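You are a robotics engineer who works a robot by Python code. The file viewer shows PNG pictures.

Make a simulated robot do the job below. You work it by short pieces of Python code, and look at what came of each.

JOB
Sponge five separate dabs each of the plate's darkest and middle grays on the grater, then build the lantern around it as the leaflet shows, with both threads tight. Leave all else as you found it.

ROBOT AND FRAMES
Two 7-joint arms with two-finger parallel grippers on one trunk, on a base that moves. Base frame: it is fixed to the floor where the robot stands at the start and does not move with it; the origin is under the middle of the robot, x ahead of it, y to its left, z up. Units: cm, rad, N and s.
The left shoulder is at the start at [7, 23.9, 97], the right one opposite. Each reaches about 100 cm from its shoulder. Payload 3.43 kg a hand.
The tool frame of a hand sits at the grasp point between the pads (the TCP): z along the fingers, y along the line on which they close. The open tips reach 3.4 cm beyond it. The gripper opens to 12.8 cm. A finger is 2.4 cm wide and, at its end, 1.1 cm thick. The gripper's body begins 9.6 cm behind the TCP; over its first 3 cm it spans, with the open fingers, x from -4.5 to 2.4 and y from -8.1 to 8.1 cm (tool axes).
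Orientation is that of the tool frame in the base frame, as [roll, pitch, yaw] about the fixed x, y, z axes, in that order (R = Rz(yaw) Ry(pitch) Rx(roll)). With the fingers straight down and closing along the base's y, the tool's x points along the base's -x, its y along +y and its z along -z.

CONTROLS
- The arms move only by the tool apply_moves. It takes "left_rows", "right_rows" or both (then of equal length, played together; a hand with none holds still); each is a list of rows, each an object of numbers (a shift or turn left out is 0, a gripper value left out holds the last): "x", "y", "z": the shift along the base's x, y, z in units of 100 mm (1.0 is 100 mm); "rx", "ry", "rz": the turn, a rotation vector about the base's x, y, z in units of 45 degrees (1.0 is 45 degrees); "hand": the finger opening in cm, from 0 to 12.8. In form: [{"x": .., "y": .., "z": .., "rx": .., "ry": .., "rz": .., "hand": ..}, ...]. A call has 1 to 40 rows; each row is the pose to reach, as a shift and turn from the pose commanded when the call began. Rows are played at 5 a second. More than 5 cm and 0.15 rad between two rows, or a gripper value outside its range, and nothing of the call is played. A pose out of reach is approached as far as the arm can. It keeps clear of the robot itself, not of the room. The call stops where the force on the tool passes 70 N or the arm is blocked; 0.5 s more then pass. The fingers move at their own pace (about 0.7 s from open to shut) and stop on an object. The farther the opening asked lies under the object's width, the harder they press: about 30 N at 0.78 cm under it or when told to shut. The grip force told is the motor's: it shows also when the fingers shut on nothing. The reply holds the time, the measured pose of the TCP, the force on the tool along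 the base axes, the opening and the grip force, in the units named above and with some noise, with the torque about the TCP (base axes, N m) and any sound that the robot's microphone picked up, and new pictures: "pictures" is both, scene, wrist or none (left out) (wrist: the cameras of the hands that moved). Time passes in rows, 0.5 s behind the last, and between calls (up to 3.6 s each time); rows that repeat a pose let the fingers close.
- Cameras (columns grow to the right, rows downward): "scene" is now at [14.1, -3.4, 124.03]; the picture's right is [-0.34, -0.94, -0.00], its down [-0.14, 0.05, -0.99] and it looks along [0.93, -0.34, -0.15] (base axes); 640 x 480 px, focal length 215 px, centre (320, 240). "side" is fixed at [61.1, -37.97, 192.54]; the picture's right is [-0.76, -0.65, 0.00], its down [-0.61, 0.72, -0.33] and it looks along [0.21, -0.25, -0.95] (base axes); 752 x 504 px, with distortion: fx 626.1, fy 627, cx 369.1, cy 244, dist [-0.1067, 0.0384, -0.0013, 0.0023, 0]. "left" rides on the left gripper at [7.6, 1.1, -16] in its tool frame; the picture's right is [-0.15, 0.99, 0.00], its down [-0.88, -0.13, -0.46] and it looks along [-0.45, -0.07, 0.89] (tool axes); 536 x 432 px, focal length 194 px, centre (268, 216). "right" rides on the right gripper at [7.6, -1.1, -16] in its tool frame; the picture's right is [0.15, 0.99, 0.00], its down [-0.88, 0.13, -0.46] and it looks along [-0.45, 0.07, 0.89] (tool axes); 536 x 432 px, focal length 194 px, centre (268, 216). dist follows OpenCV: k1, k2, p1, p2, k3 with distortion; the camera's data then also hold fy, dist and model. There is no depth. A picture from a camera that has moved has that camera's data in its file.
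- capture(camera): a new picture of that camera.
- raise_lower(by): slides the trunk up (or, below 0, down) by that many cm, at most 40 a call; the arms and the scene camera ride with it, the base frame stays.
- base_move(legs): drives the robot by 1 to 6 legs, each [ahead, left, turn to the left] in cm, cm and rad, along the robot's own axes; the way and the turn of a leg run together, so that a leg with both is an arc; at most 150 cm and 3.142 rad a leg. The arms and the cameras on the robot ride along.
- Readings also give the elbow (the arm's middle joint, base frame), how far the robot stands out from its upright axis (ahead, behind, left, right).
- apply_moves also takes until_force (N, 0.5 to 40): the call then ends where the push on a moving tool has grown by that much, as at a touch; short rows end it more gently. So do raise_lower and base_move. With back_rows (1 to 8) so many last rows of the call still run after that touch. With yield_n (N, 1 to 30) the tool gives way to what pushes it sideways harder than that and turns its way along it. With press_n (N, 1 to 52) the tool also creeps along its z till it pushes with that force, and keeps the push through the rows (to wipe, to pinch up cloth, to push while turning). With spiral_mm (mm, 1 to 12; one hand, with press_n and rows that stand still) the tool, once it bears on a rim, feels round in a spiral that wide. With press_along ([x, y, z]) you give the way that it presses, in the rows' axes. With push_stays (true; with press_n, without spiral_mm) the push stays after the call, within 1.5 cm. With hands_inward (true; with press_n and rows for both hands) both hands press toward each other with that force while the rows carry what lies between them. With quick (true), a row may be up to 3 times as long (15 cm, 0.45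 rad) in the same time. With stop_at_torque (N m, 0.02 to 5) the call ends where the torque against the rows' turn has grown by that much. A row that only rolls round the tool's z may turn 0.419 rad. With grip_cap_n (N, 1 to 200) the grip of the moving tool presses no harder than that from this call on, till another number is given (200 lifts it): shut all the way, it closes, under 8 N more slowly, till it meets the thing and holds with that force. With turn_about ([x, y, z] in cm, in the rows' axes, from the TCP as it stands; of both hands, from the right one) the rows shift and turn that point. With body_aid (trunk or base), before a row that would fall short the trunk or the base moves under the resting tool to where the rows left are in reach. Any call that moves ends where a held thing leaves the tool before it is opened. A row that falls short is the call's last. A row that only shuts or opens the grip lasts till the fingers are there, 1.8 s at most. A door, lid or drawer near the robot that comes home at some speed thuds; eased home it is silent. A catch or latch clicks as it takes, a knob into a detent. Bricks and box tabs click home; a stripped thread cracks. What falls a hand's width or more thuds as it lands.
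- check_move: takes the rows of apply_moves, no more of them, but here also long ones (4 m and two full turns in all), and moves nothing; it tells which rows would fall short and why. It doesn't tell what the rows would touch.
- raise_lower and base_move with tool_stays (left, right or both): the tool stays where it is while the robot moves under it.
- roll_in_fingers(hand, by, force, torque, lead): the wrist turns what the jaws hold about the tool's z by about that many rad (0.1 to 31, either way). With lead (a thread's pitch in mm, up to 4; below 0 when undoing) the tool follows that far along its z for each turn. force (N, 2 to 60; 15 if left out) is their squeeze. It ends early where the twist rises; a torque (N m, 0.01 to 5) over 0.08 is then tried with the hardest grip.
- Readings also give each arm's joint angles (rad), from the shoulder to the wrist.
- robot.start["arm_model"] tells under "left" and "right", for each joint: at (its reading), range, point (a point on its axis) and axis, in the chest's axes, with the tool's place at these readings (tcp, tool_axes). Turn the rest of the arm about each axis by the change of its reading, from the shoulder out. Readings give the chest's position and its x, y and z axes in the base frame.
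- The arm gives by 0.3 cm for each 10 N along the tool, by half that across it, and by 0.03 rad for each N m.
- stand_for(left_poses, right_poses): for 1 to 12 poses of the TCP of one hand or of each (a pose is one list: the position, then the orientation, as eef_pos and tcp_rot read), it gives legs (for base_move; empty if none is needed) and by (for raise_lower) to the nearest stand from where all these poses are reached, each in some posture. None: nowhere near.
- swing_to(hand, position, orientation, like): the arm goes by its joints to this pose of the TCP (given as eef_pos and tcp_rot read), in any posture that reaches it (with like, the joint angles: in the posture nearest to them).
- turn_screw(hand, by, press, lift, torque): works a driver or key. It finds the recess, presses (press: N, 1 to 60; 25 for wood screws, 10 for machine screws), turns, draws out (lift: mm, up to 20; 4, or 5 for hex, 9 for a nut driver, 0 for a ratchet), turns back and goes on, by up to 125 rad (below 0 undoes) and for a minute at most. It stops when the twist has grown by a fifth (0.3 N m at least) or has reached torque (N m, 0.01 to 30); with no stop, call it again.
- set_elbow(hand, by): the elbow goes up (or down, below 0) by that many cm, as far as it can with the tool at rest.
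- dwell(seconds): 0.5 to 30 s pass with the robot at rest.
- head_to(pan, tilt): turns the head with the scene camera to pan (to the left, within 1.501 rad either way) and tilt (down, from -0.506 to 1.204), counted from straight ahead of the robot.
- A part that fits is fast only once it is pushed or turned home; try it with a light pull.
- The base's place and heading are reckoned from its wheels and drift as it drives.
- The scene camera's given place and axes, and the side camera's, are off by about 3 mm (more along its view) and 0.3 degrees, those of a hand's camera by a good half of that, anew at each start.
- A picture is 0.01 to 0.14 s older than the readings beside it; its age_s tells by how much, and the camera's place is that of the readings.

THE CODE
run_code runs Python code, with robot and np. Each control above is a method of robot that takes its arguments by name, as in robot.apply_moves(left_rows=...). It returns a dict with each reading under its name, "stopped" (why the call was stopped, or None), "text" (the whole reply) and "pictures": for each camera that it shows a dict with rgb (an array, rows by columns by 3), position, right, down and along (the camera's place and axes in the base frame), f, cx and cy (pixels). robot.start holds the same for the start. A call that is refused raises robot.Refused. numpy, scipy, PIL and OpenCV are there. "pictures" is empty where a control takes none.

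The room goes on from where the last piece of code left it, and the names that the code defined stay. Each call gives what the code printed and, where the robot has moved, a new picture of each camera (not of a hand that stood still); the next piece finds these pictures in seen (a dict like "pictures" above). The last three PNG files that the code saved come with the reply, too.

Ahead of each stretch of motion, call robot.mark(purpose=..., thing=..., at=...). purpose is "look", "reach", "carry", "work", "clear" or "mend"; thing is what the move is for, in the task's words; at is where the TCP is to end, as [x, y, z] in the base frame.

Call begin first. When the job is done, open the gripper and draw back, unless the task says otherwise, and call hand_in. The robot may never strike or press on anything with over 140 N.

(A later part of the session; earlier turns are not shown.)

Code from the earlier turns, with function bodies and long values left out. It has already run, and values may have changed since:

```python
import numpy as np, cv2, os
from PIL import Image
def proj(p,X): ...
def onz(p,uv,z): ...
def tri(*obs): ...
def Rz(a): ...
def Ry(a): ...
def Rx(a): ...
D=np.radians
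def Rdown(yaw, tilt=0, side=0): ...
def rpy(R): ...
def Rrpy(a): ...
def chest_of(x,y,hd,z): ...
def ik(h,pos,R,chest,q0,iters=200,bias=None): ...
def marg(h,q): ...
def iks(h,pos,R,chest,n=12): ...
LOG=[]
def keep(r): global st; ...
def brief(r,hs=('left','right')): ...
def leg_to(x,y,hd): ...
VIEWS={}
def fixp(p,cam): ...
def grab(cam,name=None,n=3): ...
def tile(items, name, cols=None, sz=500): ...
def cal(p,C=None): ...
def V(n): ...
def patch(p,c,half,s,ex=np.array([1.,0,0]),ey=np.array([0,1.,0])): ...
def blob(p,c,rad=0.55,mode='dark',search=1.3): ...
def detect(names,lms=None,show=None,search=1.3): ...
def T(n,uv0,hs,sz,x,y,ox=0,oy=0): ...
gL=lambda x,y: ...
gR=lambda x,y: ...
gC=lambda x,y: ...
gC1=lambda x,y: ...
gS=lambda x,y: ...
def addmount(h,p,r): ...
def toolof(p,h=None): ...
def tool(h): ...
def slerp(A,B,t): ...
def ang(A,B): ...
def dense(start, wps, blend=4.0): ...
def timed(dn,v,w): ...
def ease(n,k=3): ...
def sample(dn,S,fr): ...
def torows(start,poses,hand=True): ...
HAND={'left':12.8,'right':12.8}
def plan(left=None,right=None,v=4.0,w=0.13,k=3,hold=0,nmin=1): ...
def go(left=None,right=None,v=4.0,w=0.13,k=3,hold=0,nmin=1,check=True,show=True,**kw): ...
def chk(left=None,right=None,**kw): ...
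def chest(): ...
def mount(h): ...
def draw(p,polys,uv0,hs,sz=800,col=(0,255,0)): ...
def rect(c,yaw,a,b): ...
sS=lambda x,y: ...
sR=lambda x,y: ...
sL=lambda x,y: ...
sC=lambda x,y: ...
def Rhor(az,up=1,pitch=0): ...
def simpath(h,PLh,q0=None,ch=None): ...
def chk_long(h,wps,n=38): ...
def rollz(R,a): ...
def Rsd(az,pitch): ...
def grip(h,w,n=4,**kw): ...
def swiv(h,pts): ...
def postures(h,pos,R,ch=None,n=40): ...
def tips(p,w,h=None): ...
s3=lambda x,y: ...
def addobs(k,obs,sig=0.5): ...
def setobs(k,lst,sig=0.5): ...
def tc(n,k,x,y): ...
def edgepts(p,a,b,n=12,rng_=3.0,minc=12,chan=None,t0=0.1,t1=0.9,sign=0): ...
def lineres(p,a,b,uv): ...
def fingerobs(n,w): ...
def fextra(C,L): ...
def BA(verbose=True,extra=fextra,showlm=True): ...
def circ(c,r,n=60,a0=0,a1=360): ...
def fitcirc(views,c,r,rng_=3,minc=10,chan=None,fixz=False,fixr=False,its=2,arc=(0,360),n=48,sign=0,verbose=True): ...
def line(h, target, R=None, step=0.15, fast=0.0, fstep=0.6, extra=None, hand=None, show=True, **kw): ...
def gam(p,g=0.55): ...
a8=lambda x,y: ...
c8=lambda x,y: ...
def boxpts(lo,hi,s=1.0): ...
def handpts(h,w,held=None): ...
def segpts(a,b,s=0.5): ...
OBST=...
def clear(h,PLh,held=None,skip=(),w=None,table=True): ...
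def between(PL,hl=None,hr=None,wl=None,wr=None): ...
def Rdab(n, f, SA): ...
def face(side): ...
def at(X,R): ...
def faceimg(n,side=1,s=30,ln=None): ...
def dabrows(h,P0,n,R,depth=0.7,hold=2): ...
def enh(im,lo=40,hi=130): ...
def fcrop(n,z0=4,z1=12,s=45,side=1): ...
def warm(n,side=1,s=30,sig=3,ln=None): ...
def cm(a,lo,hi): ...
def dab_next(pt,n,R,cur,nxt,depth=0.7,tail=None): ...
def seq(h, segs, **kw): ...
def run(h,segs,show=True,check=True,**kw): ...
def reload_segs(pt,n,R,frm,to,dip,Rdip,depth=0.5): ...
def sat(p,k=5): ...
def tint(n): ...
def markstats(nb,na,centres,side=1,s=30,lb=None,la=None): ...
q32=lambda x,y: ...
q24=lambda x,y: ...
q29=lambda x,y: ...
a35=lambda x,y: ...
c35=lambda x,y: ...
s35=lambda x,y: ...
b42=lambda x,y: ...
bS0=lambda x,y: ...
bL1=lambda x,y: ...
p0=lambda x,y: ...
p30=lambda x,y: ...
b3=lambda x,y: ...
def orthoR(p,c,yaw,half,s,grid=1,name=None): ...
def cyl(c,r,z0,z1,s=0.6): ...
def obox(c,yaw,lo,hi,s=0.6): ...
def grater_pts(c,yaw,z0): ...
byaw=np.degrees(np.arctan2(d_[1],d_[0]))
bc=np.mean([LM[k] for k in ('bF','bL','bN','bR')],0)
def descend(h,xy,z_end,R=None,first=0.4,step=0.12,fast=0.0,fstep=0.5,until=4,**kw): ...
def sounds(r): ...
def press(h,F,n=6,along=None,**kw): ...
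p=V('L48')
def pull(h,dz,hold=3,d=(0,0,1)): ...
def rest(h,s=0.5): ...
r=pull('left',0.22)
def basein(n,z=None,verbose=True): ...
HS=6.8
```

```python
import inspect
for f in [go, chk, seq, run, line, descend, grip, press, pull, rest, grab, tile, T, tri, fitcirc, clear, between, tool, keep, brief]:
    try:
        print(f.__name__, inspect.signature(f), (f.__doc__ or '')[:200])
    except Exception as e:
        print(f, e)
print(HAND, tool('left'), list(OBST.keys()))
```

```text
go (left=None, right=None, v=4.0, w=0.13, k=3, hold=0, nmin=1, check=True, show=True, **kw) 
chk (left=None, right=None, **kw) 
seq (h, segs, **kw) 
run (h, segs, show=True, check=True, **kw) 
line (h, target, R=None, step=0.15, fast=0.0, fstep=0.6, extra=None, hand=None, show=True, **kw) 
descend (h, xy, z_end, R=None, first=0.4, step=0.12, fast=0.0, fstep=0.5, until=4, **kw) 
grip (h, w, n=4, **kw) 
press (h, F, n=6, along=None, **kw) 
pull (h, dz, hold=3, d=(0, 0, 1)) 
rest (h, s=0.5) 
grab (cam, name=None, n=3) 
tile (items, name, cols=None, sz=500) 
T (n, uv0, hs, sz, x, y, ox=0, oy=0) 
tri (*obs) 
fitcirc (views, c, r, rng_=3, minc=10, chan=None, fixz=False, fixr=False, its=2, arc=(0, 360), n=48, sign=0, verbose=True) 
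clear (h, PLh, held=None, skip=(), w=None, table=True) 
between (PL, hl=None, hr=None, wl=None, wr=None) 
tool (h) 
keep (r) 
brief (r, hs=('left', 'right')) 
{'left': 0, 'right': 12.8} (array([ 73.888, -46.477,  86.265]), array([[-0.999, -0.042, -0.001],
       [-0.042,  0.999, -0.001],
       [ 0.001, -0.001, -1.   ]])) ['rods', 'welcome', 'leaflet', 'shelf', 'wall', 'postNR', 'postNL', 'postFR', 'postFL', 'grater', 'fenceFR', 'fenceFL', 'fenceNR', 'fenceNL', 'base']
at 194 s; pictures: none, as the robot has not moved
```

```python
a=grab('left','L50'); b=grab('side','S50'); c=grab('scene','C50')
Image.fromarray(cv2.resize(a['rgb'],None,fx=2,fy=2,interpolation=cv2.INTER_CUBIC)).save('a.png')
Image.fromarray(cv2.resize(b['rgb'],None,fx=2,fy=2,interpolation=cv2.INTER_CUBIC)).save('b.png')
Image.fromarray(cv2.resize(VIEWS['L46']['rgb'],None,fx=2.5,fy=2.5,interpolation=cv2.INTER_CUBIC)).save('c.png')
```

```text
at 194 s; pictures: a.png, b.png, c.png
```

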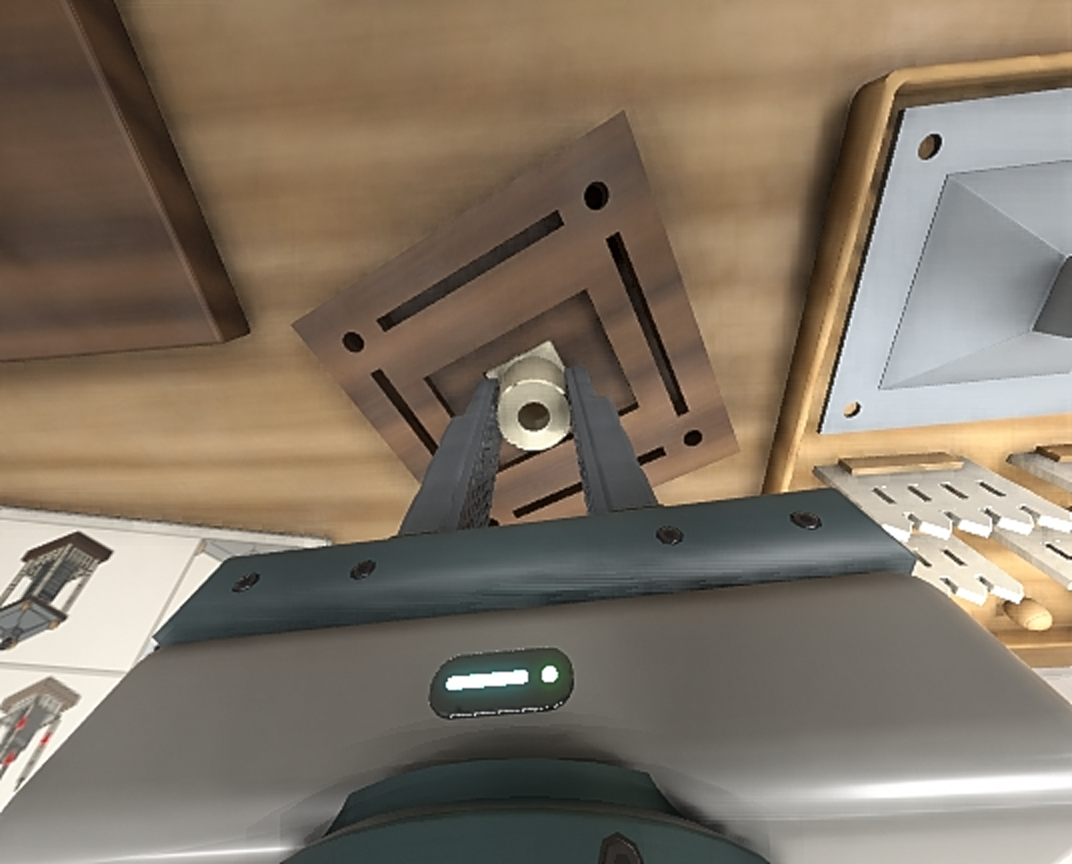

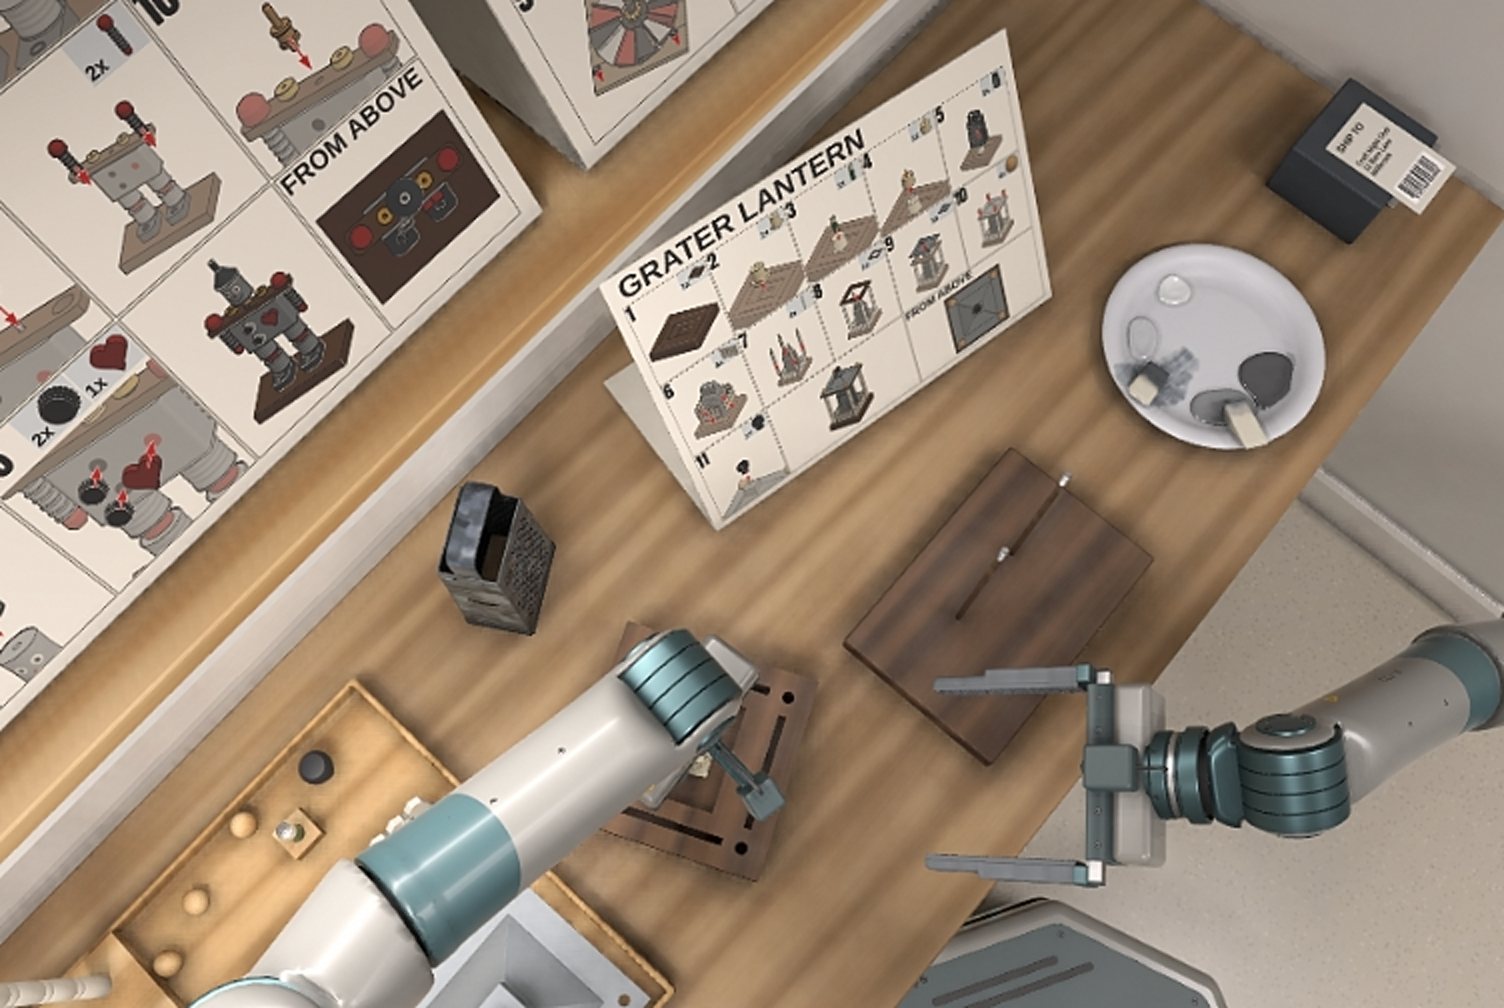

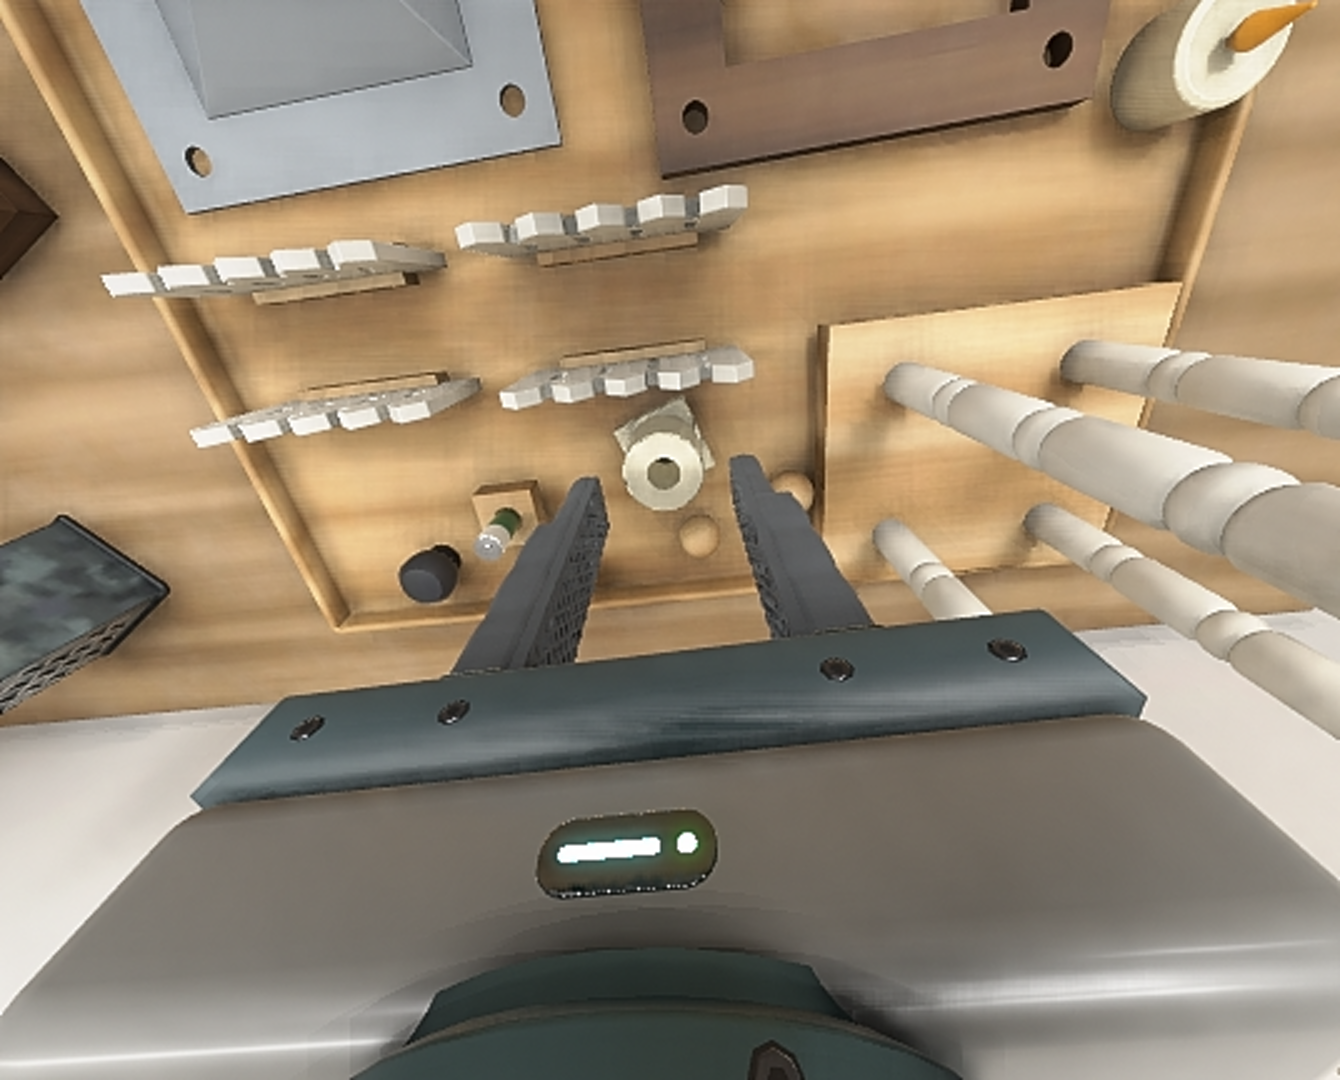

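```python
robot.mark(purpose='work',thing='candle body',at=[73.89,-46.48,86.4])
r=pull('left',0.14,hold=3)
print(r['text'])
```

```text
pull None mean F [0.46, -0.56, -0.84] moved [ 0.097 -0.095  0.217] tool [ 73.984 -46.572  86.482] []
clock: 195.1
left_eef_pos: [73.88, -46.38, 86.41]
left_tcp_rot: [-3.14, 0.001, -3.098]
left_wrist_force: [0.5, -0.9, -0.2]
left_mean force: [0.46, -0.56, -0.84]
left_moment: [-0.05, -0.03, 0.03]
left_width: 3.4
left_grip_force: 30.2
left_joint angles: [1.716, 0.881, -2.033, 2.035, -1.653, 1.215, -1.389]
left_elbow: [74.91, -14.74, 122.15]
right_eef_pos: [54.48, -58.59, 93.0]
right_tcp_rot: [3.141, 1.008, -2.534]
right_wrist_force: [0.2, -0.3, 0.0]
right_mean force: [-0.05, -0.05, 0.13]
right_moment: [0.0, -0.01, -0.01]
right_width: 12.78
right_grip_force: 0.0
right_joint angles: [0.775, 0.513, -1.19, 2.45, 0.572, -1.126, 0.508]
right_elbow: [21.35, -96.41, 92.32]
left joints allow a turn about the tool's z of: [1.571, -4.363]
trunk travel left (down, up): [-67.4, 26.6]
robot x, y, heading: [14.28, -41.74, -0.559]
stands out: [58.4, 29.9, 63.3, 50.1]
chest position: [14.75, -42.12, 119.28]
chest axes: [[0.8468, -0.5319, -0.0037], [0.5319, 0.8468, -0.0007], [0.0035, -0.0013, 1.0]]
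head pan, tilt: [0.353, 0.85]
at 195 s; pictures: scene, side
```

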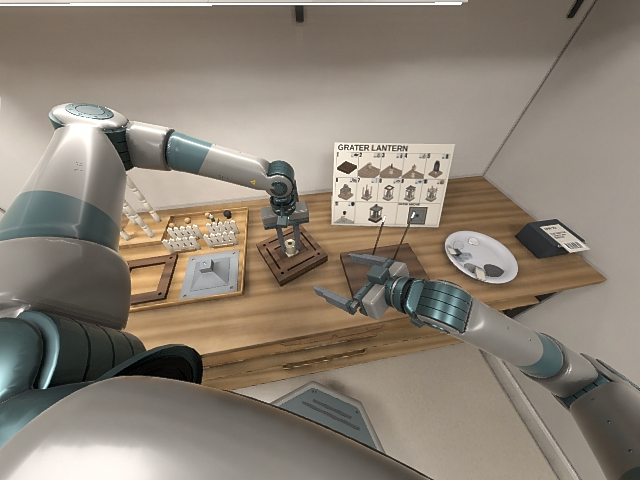

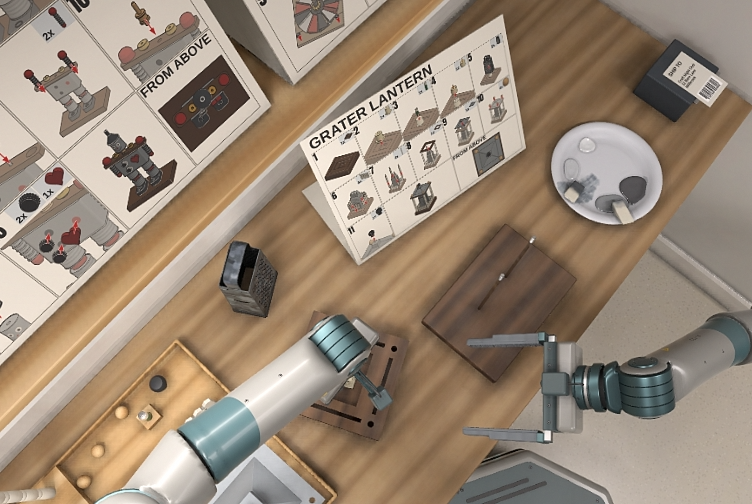

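```python
for e in LOG[-9:]:
    print(e['clock'],e['stopped'],e['left_eef_pos'],e['left_wrist_force'],e.get('left_mean force'),e['left_moment'],{k:v for k,v in e.items() if 'sound' in k or 'heard' in k})
a=grab('left','L51'); print(tool('left')[0])
for n in ['L48','L49','L50','L51']:
    if n in VIEWS: print(n,toolof(VIEWS[n])[0]); basein(n)
tile([(VIEWS[n],(264,195),40) for n in ['L49','L50','L51']],'a.png',3,500)
print([k for k in VIEWS.keys()])
```

```text
184.7 None [73.96, -46.45, 88.46] [-0.1, 0.2, -0.7] None [0.02, 0.02, 0.0] {}
188.3 stopped in row 16 (left hand): the force on the tool changed by as much as was asked; the commanded pose now lies on the row's line, as far along as the tool got [73.99, -46.51, 86.08] [-1.2, -0.8, 1.3] None [0.0, 0.0, 0.0] {}
189.8 None [73.99, -46.54, 86.07] [-1.6, 3.8, 20.2] [-0.8, 1.96, 15.17] [0.12, 0.07, -0.03] {}
190.3 None [74.0, -46.55, 86.07] [-0.8, 3.2, 18.4] [-0.95, 3.03, 19.47] [0.13, 0.1, 0.0] {}
191.5 None [73.97, -46.49, 86.08] [0.6, -1.6, 2.2] [0.77, -1.98, 2.77] [-0.04, 0.02, 0.0] {}
192.0 None [73.98, -46.49, 86.08] [0.4, -1.8, 2.1] [-0.21, -1.79, 2.38] [-0.05, -0.01, 0.08] {}
193.3 None [73.83, -46.45, 86.34] [0.1, -1.2, -1.2] [0.33, -0.37, -0.04] [-0.04, 0.03, 0.01] {}
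193.8 None [73.84, -46.45, 86.34] [-0.4, 0.1, -0.8] [-0.03, -0.65, -0.38] [0.0, 0.0, 0.03] {}
195.1 None [73.88, -46.38, 86.41] [0.5, -0.9, -0.2] [0.46, -0.56, -0.84] [-0.05, -0.03, 0.03] {}
[ 73.984 -46.572  86.482]
L48 [ 73.947 -46.638  86.112]
L48 base [ 74.044 -46.642] yaw 22.02 n 3 scale 0.9985
L49 [ 73.888 -46.477  86.265]
L49 base [ 74.031 -46.52 ] yaw 22.05 n 3 scale 0.9954
L50 [ 73.888 -46.477  86.265]
L50 base [ 74.031 -46.52 ] yaw 22.05 n 3 scale 0.9955
L51 [ 73.984 -46.572  86.482]
L51 base [ 74.153 -46.617] yaw 22.08 n 3 scale 1.0029
['S0', 'C0', 'L0', 'R0', 'L1', 'R1', 'C1', 'L2', 'R2', 'C2', 'L3', 'S3', 'C3', 'L4', 'L5', 'R3', 'R4', 'R5', 'R6', 'S6', 'R7', 'S7', 'C7', 'R8', 'S8', 'C8', 'L9', 'R9', 'S9', 'C9', 'R10', 'C10', 'L11', 'R11', 'S11', 'L12', 'R12', 'S12', 'L13', 'R13', 'S13', 'L14', 'R14', 'S14', 'L15', 'R15', 'S15', 'L16', 'R16', 'S16', 'L17', 'R17', 'S17', 'R18', 'C18', 'R19', 'S19', 'R20', 'C20', 'R21', 'R22', 'C22', 'R23', 'C23', 'R24', 'R25', 'L26', 'R26', 'S26', 'L27', 'R27', 'S27', 'R28', 'L29', 'R29', 'S29', 'L30', 'R30', 'S30', 'C30', 'R31', 'R32', 'C32', 'R33', 'R34', 'R35', 'S35', 'C35', 'R36', 'S36', 'C36', 'R37', 'S37', 'R38', 'S38', 'L38', 'L39', 'R39', 'S39', 'C39', 'L40', 'R40', 'S40', 'L41', 'R41', 'S41', 'L42', 'R42', 'R43', 'R44', 'L45', 'tmp', 'L46', 'R46', 'S46', 'C46', 'L47', 'R47', 'C47', 'L48', 'L49', 'S49', 'L50', 'S50', 'C50', 'L51']
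at 195 s; pictures: a.png
```

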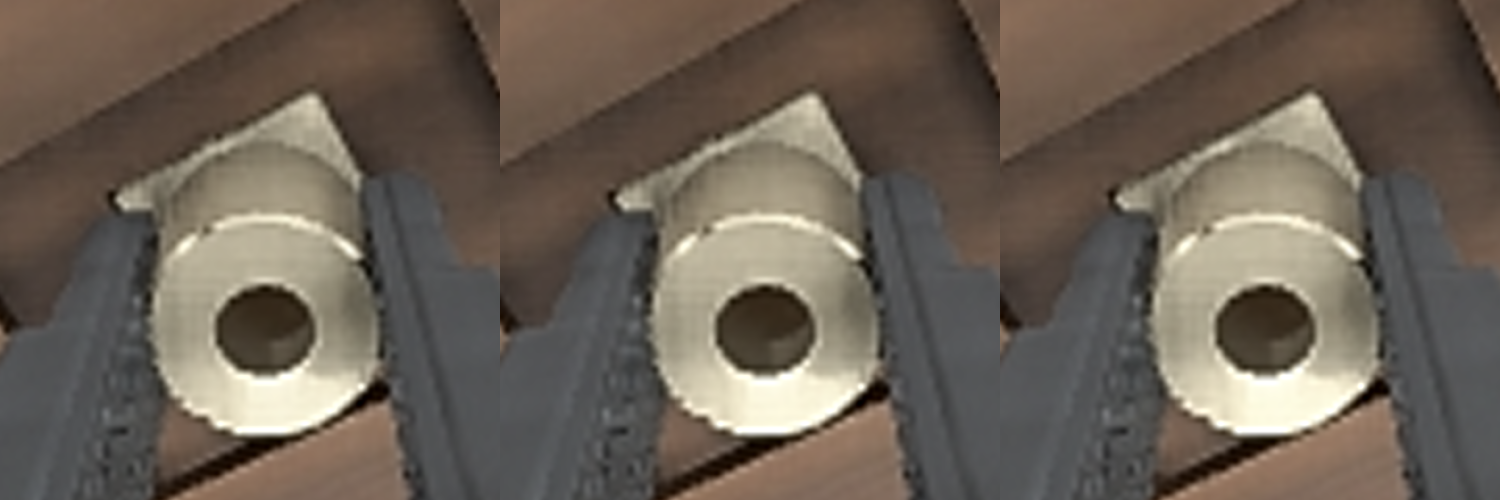

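```python
robot.mark(purpose='work',thing='candle body',at=[73.97,-46.5,86.08])
rows=[{'z':0.04},{'z':0.08},{'z':0.10},{'z':0.10}]
r=keep(robot.apply_moves(left_rows=rows)); print(r['left_eef_pos'],r['left_wrist_force'])
zs=list(np.arange(1,16)*-0.012)
r=keep(robot.apply_moves(left_rows=[{'z':float(z)} for z in zs],until_force=4)); print(r['stopped'],r['left_eef_pos'],r['left_wrist_force'],sounds(r))
if r['left_eef_pos'][2]<86.4:
    r=press('left',40,n=8); print(r['left_eef_pos'])
    print(r['text'])
```

```text
[73.97, -46.53, 87.45] [-0.7, -0.2, -1.4]
stopped in row 13 (left hand): the force on the tool changed by as much as was asked; the commanded pose now lies on the row's line, as far along as the tool got [73.91, -46.46, 86.13] [0.6, -1.2, 0.6] []
press 40 None F [1.0, 6.2, 34.3] [1.09, 3.8, 25.76] M [0.21, -0.07, -0.21] moved [-0.136  0.021 -0.472] tool [ 73.946 -46.458  85.609] w 3.36 []
[73.95, -46.45, 85.51]
clock: 201.1
left_eef_pos: [73.95, -46.45, 85.51]
left_tcp_rot: [3.141, 0.009, -3.107]
left_wrist_force: [1.0, 6.2, 34.3]
left_mean force: [1.09, 3.8, 25.76]
left_moment: [0.21, -0.07, -0.21]
left_width: 3.36
left_grip_force: 29.9
left_joint angles: [1.688, 0.874, -2.028, 2.021, -1.674, 1.211, -1.395]
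left_elbow: [74.83, -15.22, 121.87]
right_eef_pos: [54.29, -58.59, 92.99]
right_tcp_rot: [-3.141, 1.01, -2.533]
right_wrist_force: [0.1, -0.3, -0.6]
right_mean force: [0.09, 0.05, -0.08]
right_moment: [0.03, 0.02, 0.0]
right_width: 12.78
right_grip_force: 0.0
right_joint angles: [0.775, 0.513, -1.19, 2.445, 0.574, -1.121, 0.504]
right_elbow: [21.47, -96.33, 92.4]
left joints allow a turn about the tool's z of: [1.571, -4.363]
trunk travel left (down, up): [-67.4, 26.6]
robot x, y, heading: [14.27, -41.73, -0.559]
stands out: [58.4, 29.9, 63.0, 50.2]
chest position: [14.65, -42.05, 119.31]
chest axes: [[0.8469, -0.5318, -0.0007], [0.5318, 0.8469, 0.0001], [0.0005, -0.0004, 1.0]]
head pan, tilt: [0.353, 0.85]
at 201 s; pictures: scene, left, side
```

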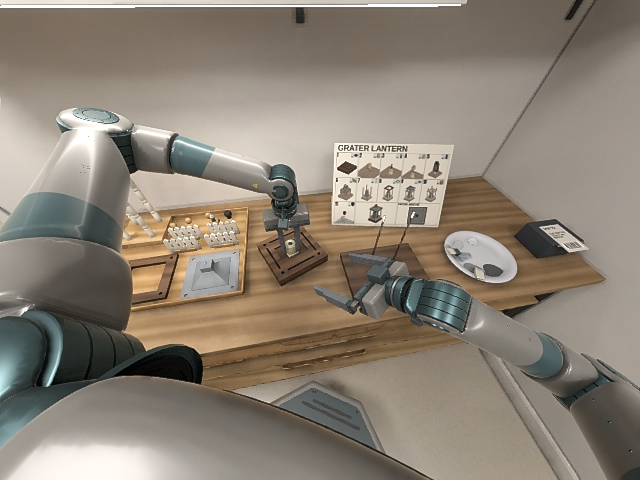

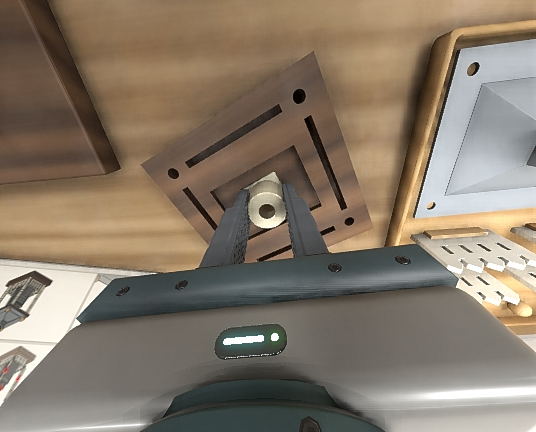

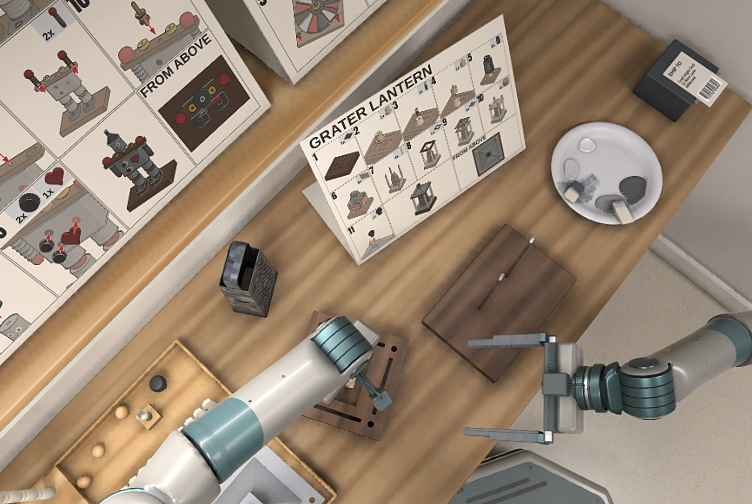

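```python
a=grab('left','L52'); print(tool('left')[0])
for n in ['L48','L52']:
    print(n,toolof(VIEWS[n])[0]); basein(n)
tile([(VIEWS[n],(264,195),40) for n in ['L48','L51','L52']],'a.png',3,500)
for n in ['L48','L51','L52']:
    p=V(n); 
    for z0 in (85.5,):
        x=fitcirc([p],[74.1,-46.5,z0],1.84,fixr=True,rng_=4); x=fitcirc([p],[x[0],x[1],x[2]],0.73,fixz=True,rng_=3)
```

```text
[ 73.946 -46.458  85.609]
L48 [ 73.947 -46.638  86.112]
L48 base [ 74.044 -46.642] yaw 22.02 n 3 scale 0.9985
L52 [ 73.946 -46.458  85.609]
L52 base [ 74.123 -46.472] yaw 22.04 n 3 scale 1.0017
[ 74.033 -46.612  85.434   1.84 ] [48] 0.15703746776488525
[ 74.075 -46.625  85.434   0.751] [48] 0.08077777152575569
[ 74.096 -46.549  85.737   1.84 ] [48] 0.23486510814132278
[ 74.142 -46.564  85.737   0.753] [48] 0.0767088255161291
[ 74.074 -46.431  85.471   1.84 ] [48] 0.15249204302938785
[ 74.13  -46.447  85.471   0.753] [48] 0.052353016075784374
at 201 s; pictures: a.png
```

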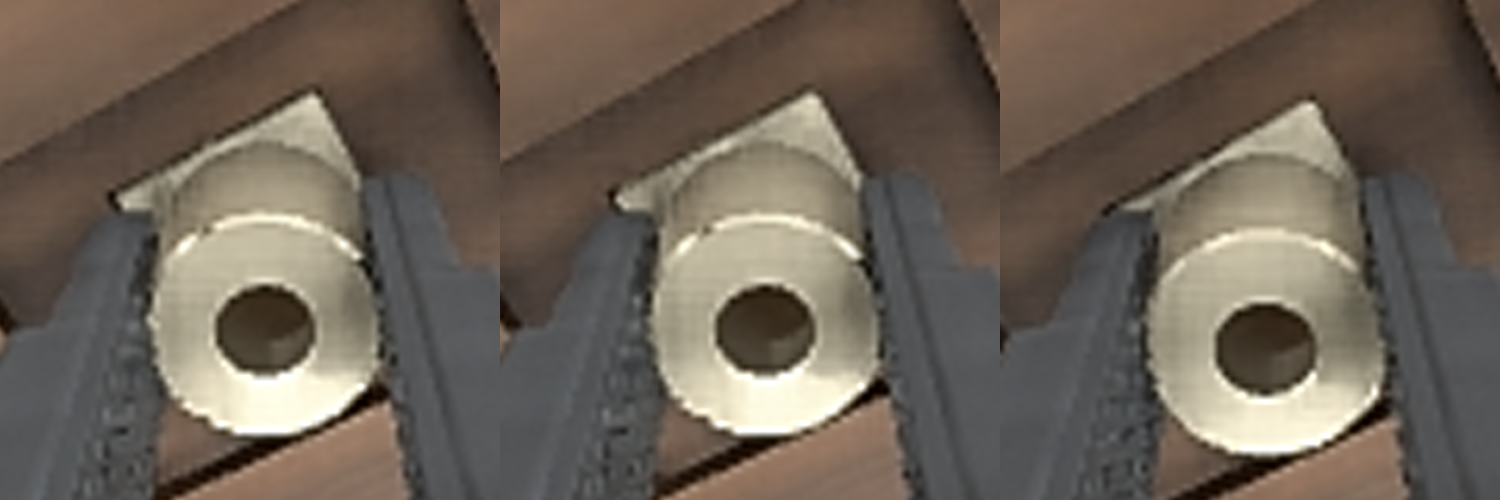

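```python
r=press('left',1,n=8); print(r['left_eef_pos'])
r=keep(robot.apply_moves(left_rows=[{'z':float(z)} for z in np.arange(1,11)*0.004],until_force=3)); print(r['stopped'],r['left_eef_pos'],r['left_wrist_force'],sounds(r))
a=grab('left','L53'); basein('L53'); print(tool('left')[0])
x=fitcirc([V('L53')],[74.1,-46.5,85.5],1.84,fixr=True,rng_=4)
```

```text
press 1 None F [0.3, -2.1, -0.3] [0.32, 0.69, 6.68] M [-0.12, 0.0, 0.0] moved [-0.017 -0.043 -0.077] tool [ 73.929 -46.501  85.531] w 3.35 []
[73.97, -46.44, 85.56]
None [73.86, -46.38, 85.87] [1.2, -3.6, -1.2] []
L53 base [ 74.081 -46.475] yaw 22.03 n 3 scale 0.9995
[ 73.956 -46.432  85.902]
[ 74.102 -46.405  85.722   1.84 ] [48] 0.20842002074803387
at 205 s; pictures: scene, left, side
```

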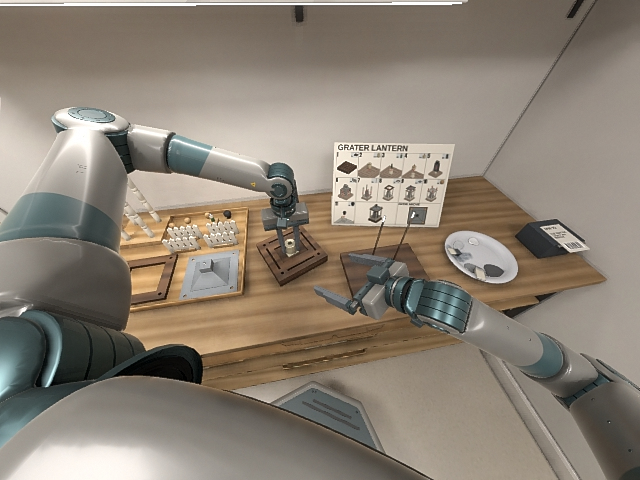

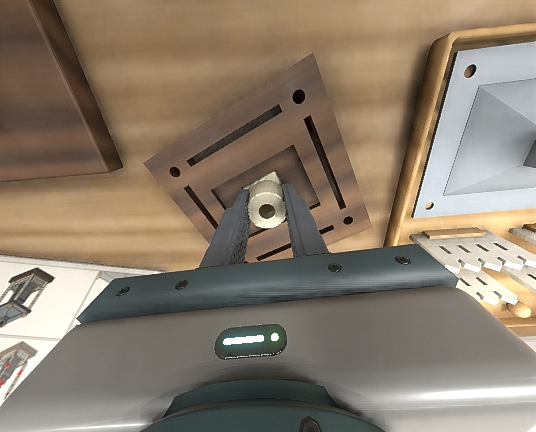

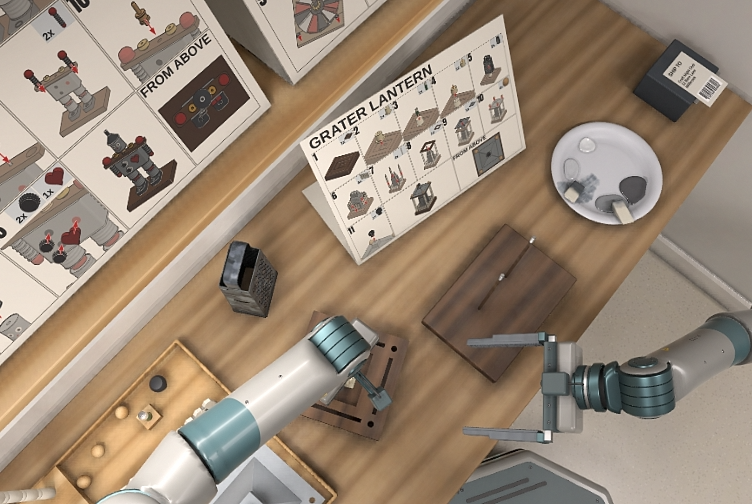

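```python
grab('side','S53'); grab('scene','C53')
X=np.array([95.7,-18.3,83.0])
names=['L46','S53','L47','L53','C53','S46']
for n in names: print(n,proj(V(n),X))
tile([(V(n),proj(V(n),X),24) for n in ['L46','S53','L47','C53']],'a.png',2,600)
X=np.array([80,14.5,83.0])
for n in VIEWS:
    p=V(n) if n!='tmp' else None
    if p is None: continue
    if p.get('stand')!=2: continue
    d=np.dot(X-p['position'],p['along'])
    if d>0:
        uv=proj(p,X); h,w=p['rgb'].shape[:2]
        if 0<uv[0]<w and 0<uv[1]<h: print(n,np.round(uv),round(d),end=' | ')
```

```text
L46 [198.548 213.098]
S53 [144.486 416.   ]
L47 [459.201 299.898]
L53 [472.537 315.071]
C53 [210.963 217.015]
S46 [144.486 416.   ]
C2 [ 96. 264.] 68 | C3 [ 96. 263.] 68 | C7 [ 96. 264.] 68 | C8 [ 96. 264.] 68 | R9 [413. 314.] 105 | C9 [ 96. 264.] 68 | R10 [414. 323.] 104 | C10 [ 96. 264.] 68 | R11 [425. 161.] 103 | R12 [426. 166.] 102 | R13 [427. 157.] 100 | R14 [414. 158.] 103 | R15 [417. 154.] 99 | R16 [407. 155.] 102 | R17 [431. 202.] 111 | R18 [411. 321.] 105 | C18 [ 96. 264.] 68 | R19 [427. 201.] 111 | R20 [411. 316.] 106 | C20 [ 95. 263.] 68 | R21 [412. 321.] 105 | R22 [411. 316.] 106 | C22 [ 96. 264.] 68 | R23 [412. 323.] 104 | C23 [ 96. 264.] 68 | R24 [412. 315.] 106 | R25 [410. 155.] 101 | R26 [427. 201.] 112 | R27 [426. 155.] 100 | R28 [415. 159.] 103 | R29 [430. 202.] 111 | C30 [ 97. 265.] 68 | C32 [ 97. 264.] 68 | C35 [ 98. 265.] 69 | R36 [495. 323.] 81 | C36 [ 97. 264.] 68 | R37 [500. 332.] 79 | R38 [498. 323.] 80 | R39 [399. 146.] 95 | C39 [ 96. 264.] 68 | R40 [390. 150.] 98 | R41 [424. 173.] 99 | R46 [363. 218.] 84 | C46 [ 97. 264.] 68 | R47 [363. 218.] 84 | C47 [ 97. 264.] 68 | C50 [ 97. 264.] 68 | C53 [ 97. 264.] 68 |
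at 205 s; pictures: a.png
```

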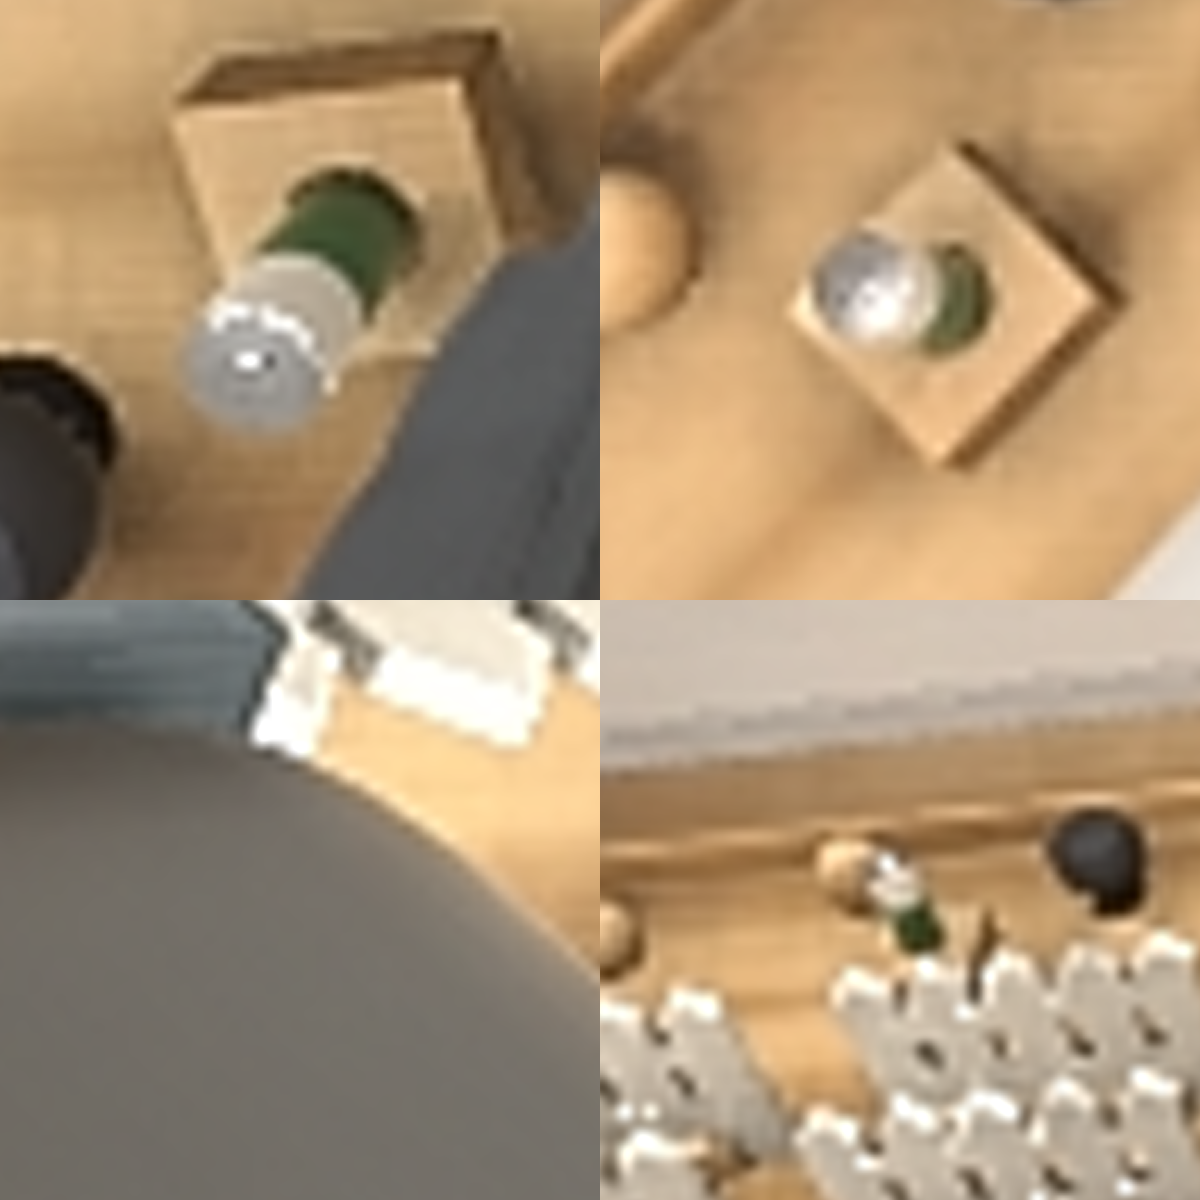

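```python
X=np.array([95.7,-18.3,83.0])
u=lambda n:proj(V(n),X)
oL=lambda x,y:T('L46',u('L46'),24,600,x,y); oS=lambda x,y:T('S53',u('S53'),24,600,x,y,600,0); oC=lambda x,y:T('C53',u('C53'),24,600,x,y,600,600)
print('top',tri(oL(256,370),oS(868,288),oC(885,866)))
print('top LS',tri(oL(256,370),oS(868,288)))
print('hole',tri(oL(352,228),oS(945,300)))
print('corner nearR',tri(oL(172,105),oS(1108,300)))
print('corner nearL',tri(oL(464,78),oS(940,468)))
for z in (83.8,84.2,84.6): print(z,onz(*oL(256,370),z),onz(*oL(186,360),z),onz(*oL(326,385),z))
for z in (80.5,81,81.5): print(z,onz(*oL(352,228),z))
```

```text
top (array([ 95.773, -18.344,  84.308]), [0.04, 0.04, 0.0])
top LS (array([ 95.775, -18.345,  84.298]), [0.04, 0.04])
hole (array([ 95.794, -18.376,  81.068]), [0.01, 0.01])
corner nearR (array([ 94.103, -19.9  ,  80.958]), [0.03, 0.03])
corner nearL (array([ 94.252, -16.69 ,  81.016]), [0.02, 0.02])
83.8 [ 96.049 -18.596  83.8  ] [ 95.838 -19.253  83.8  ] [ 96.316 -17.954  83.8  ]
84.2 [ 95.862 -18.393  84.2  ] [ 95.655 -19.038  84.2  ] [ 96.123 -17.763  84.2  ]
84.6 [ 95.675 -18.191  84.6  ] [ 95.472 -18.823  84.6  ] [ 95.931 -17.573  84.6  ]
80.5 [ 96.009 -18.625  80.5  ]
81 [ 95.808 -18.406  81.   ]
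81.5 [ 95.606 -18.186  81.5  ]
at 205 s; pictures: none, as the robot has not moved
```

```python
robot.mark(purpose='work',thing='candle body',at=[73.93,-46.45,85.55])
r=keep(robot.apply_moves(left_rows=[{'z':float(z)} for z in -np.arange(1,7)*0.012],until_force=4)); print(r['stopped'],r['left_eef_pos'],r['left_wrist_force'],sounds(r))
robot.mark(purpose='clear',thing='candle body',at=[73.93,-46.45,90.5])
r=grip('left',5.0,n=2)
BAT=np.array([95.78,-18.36,84.3])
p0=tool('left')[0]
Rb=Rdown(5)
segs=[([((p0[0],p0[1],91.5),None,5.0,2.0),((BAT[0],BAT[1],92),Rb,3.4,3.0),((BAT[0],BAT[1],86.1),Rb,3.4)],4.0,3)]
rows,poses=seq('left',segs); print(len(rows),clear('left',poses))
```

```text
stopped in row 6 (left hand): the force on the tool changed by as much as was asked; the commanded pose now lies on the row's line, as far along as the tool got [73.94, -46.51, 85.54] [-0.6, -2.0, 0.8] []
t 207.8 stopped: None
  left [ 73.79 -46.42  85.63] [-3.139  0.    -3.1  ] F [0.6, -0.1, -0.8] M [0.03, 0.01, -0.03] w 5.04 g 0.0 
     q [1.686, 0.885, -2.019, 2.032, -1.672, 1.215, -1.391] elb [74.38, -14.28, 121.52]
  extra {"left joints allow a turn about the tool's z of": [1.571, -4.363], 'left_mean force': [-0.12, -0.17, 0.16], 'right_mean force': [0.06, 0.06, -0.09]}
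14 {'base': (1.0, 0), 'table': (3.5, 13), 'fenceNR': (2.8, 6), 'grater': (7.4, 6), 'fenceFR': (2.4, 7), 'fenceFL': (5.3, 13), 'fenceNL': (9.8, 9), 'wall': (6.3, 13)}
at 208 s; pictures: scene, left, side
```

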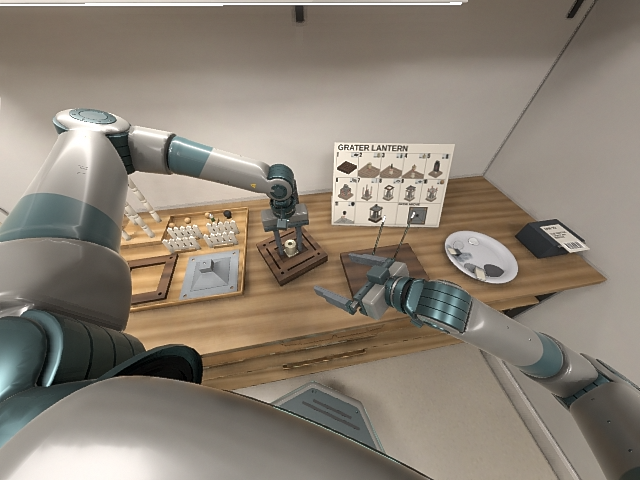

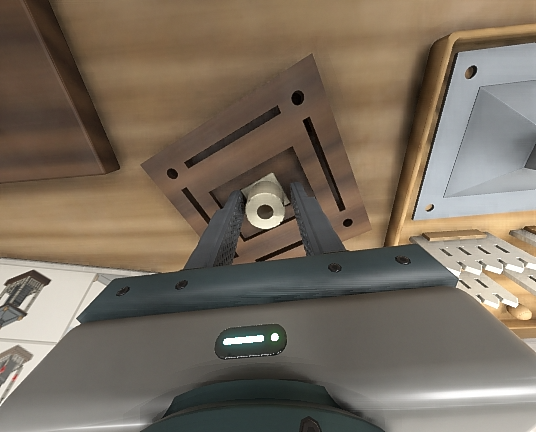

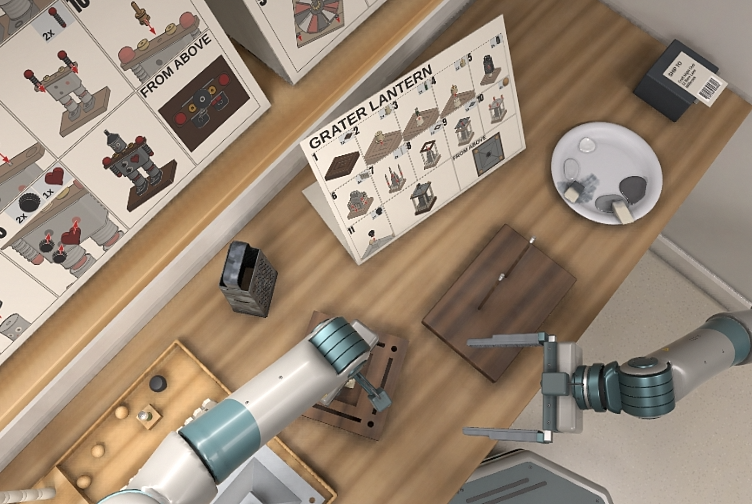

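```python
grab('left','L54'); basein('L54')
x=fitcirc([V('L54')],[74.1,-46.5,85.45],1.84,fixr=True,rng_=4); x=fitcirc([V('L54')],[x[0],x[1],85.45],0.75,fixz=True)
OBST['candle']=cyl([74.12,-46.5],1.84,81.7,85.5) if 'cyl' in globals() and False else boxpts([72.3,-48.3,81.7],[75.9,-44.7,85.5],0.6)
robot.mark(purpose='reach',thing='battery',at=[BAT[0],BAT[1],86.1])
segs=[([((p0[0],p0[1],91.5),None,5.0,2.0),((BAT[0],BAT[1],92),Rb,3.4,3.0),((BAT[0],BAT[1],86.1),Rb,3.4)],3.6,3),1]
r=run('left',segs)
```

```text
L54 base [ 74.111 -46.527] yaw 22.05 n 3 scale 0.9987
[ 74.08  -46.496  85.433   1.84 ] [48] 0.17238679686720867
[ 74.119 -46.506  85.45    0.748] [48] 0.07480274862980038
rows 16
t 211.6 stopped: None
  left [ 95.58 -18.43  86.21] [ 3.136  0.    -3.049] F [-0.3, -1.3, 0.0] M [-0.01, 0.01, 0.0] w 3.38 g 0.1 
     q [1.724, 1.237, -2.051, 1.389, -1.463, 1.253, -2.367] elb [68.14, -0.96, 120.11]
  extra {"left joints allow a turn about the tool's z of": [0.524, -5.411]}
   tool [ 95.653 -18.535  86.076]
at 212 s; pictures: scene, left, side
```

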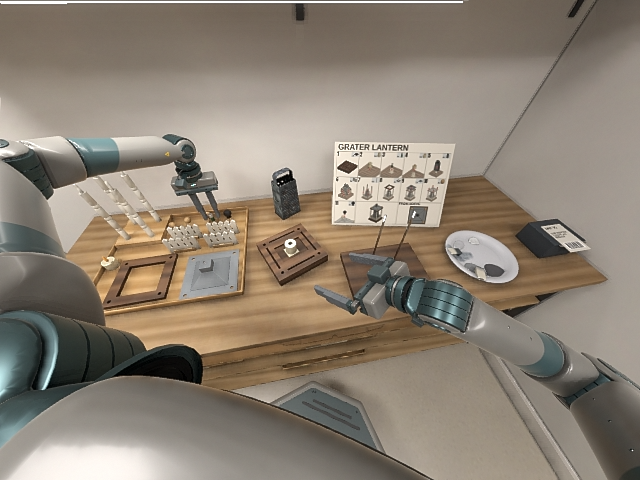

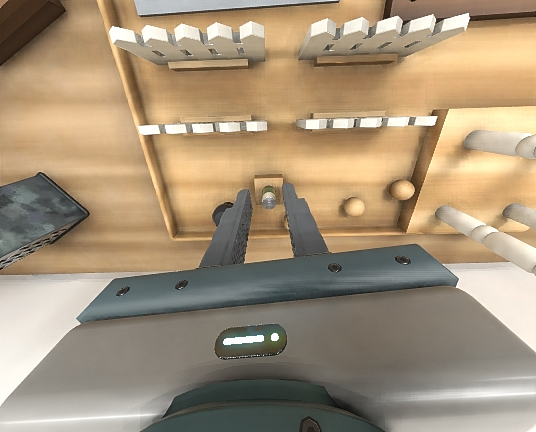

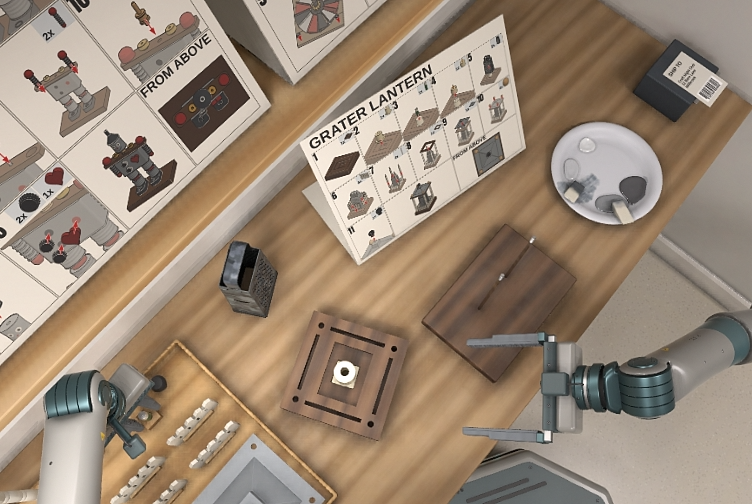

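```python
grab('left','L55'); grab('side','S55'); grab('scene','C55')
p=V('L55'); t,R=toolof(VIEWS['L55']); print(t,rpy(R))
x=fitcirc([p],[95.78,-18.36,84.3],0.68,fixz=True,rng_=3,minc=6)
im=draw(p,[circ([x[0],x[1],84.3],x[3],40),circ([t[0],t[1],84.3],0.1,10),circ([x[0],x[1],81.0],0.75,40)]+tips(VIEWS['L55'],3.38),(266,200),36,900)
Image.fromarray(im).save('a.png')
Image.fromarray(cv2.resize(VIEWS['L55']['rgb'][:280],None,fx=3,fy=3,interpolation=cv2.INTER_CUBIC)).save('b.png')
```

```text
[ 95.653 -18.535  86.076] [ 3.136  0.    -3.051]
[ 95.78  -18.274  84.3     0.636] [38] 0.12193451307099912
at 212 s; pictures: a.png, b.png
```

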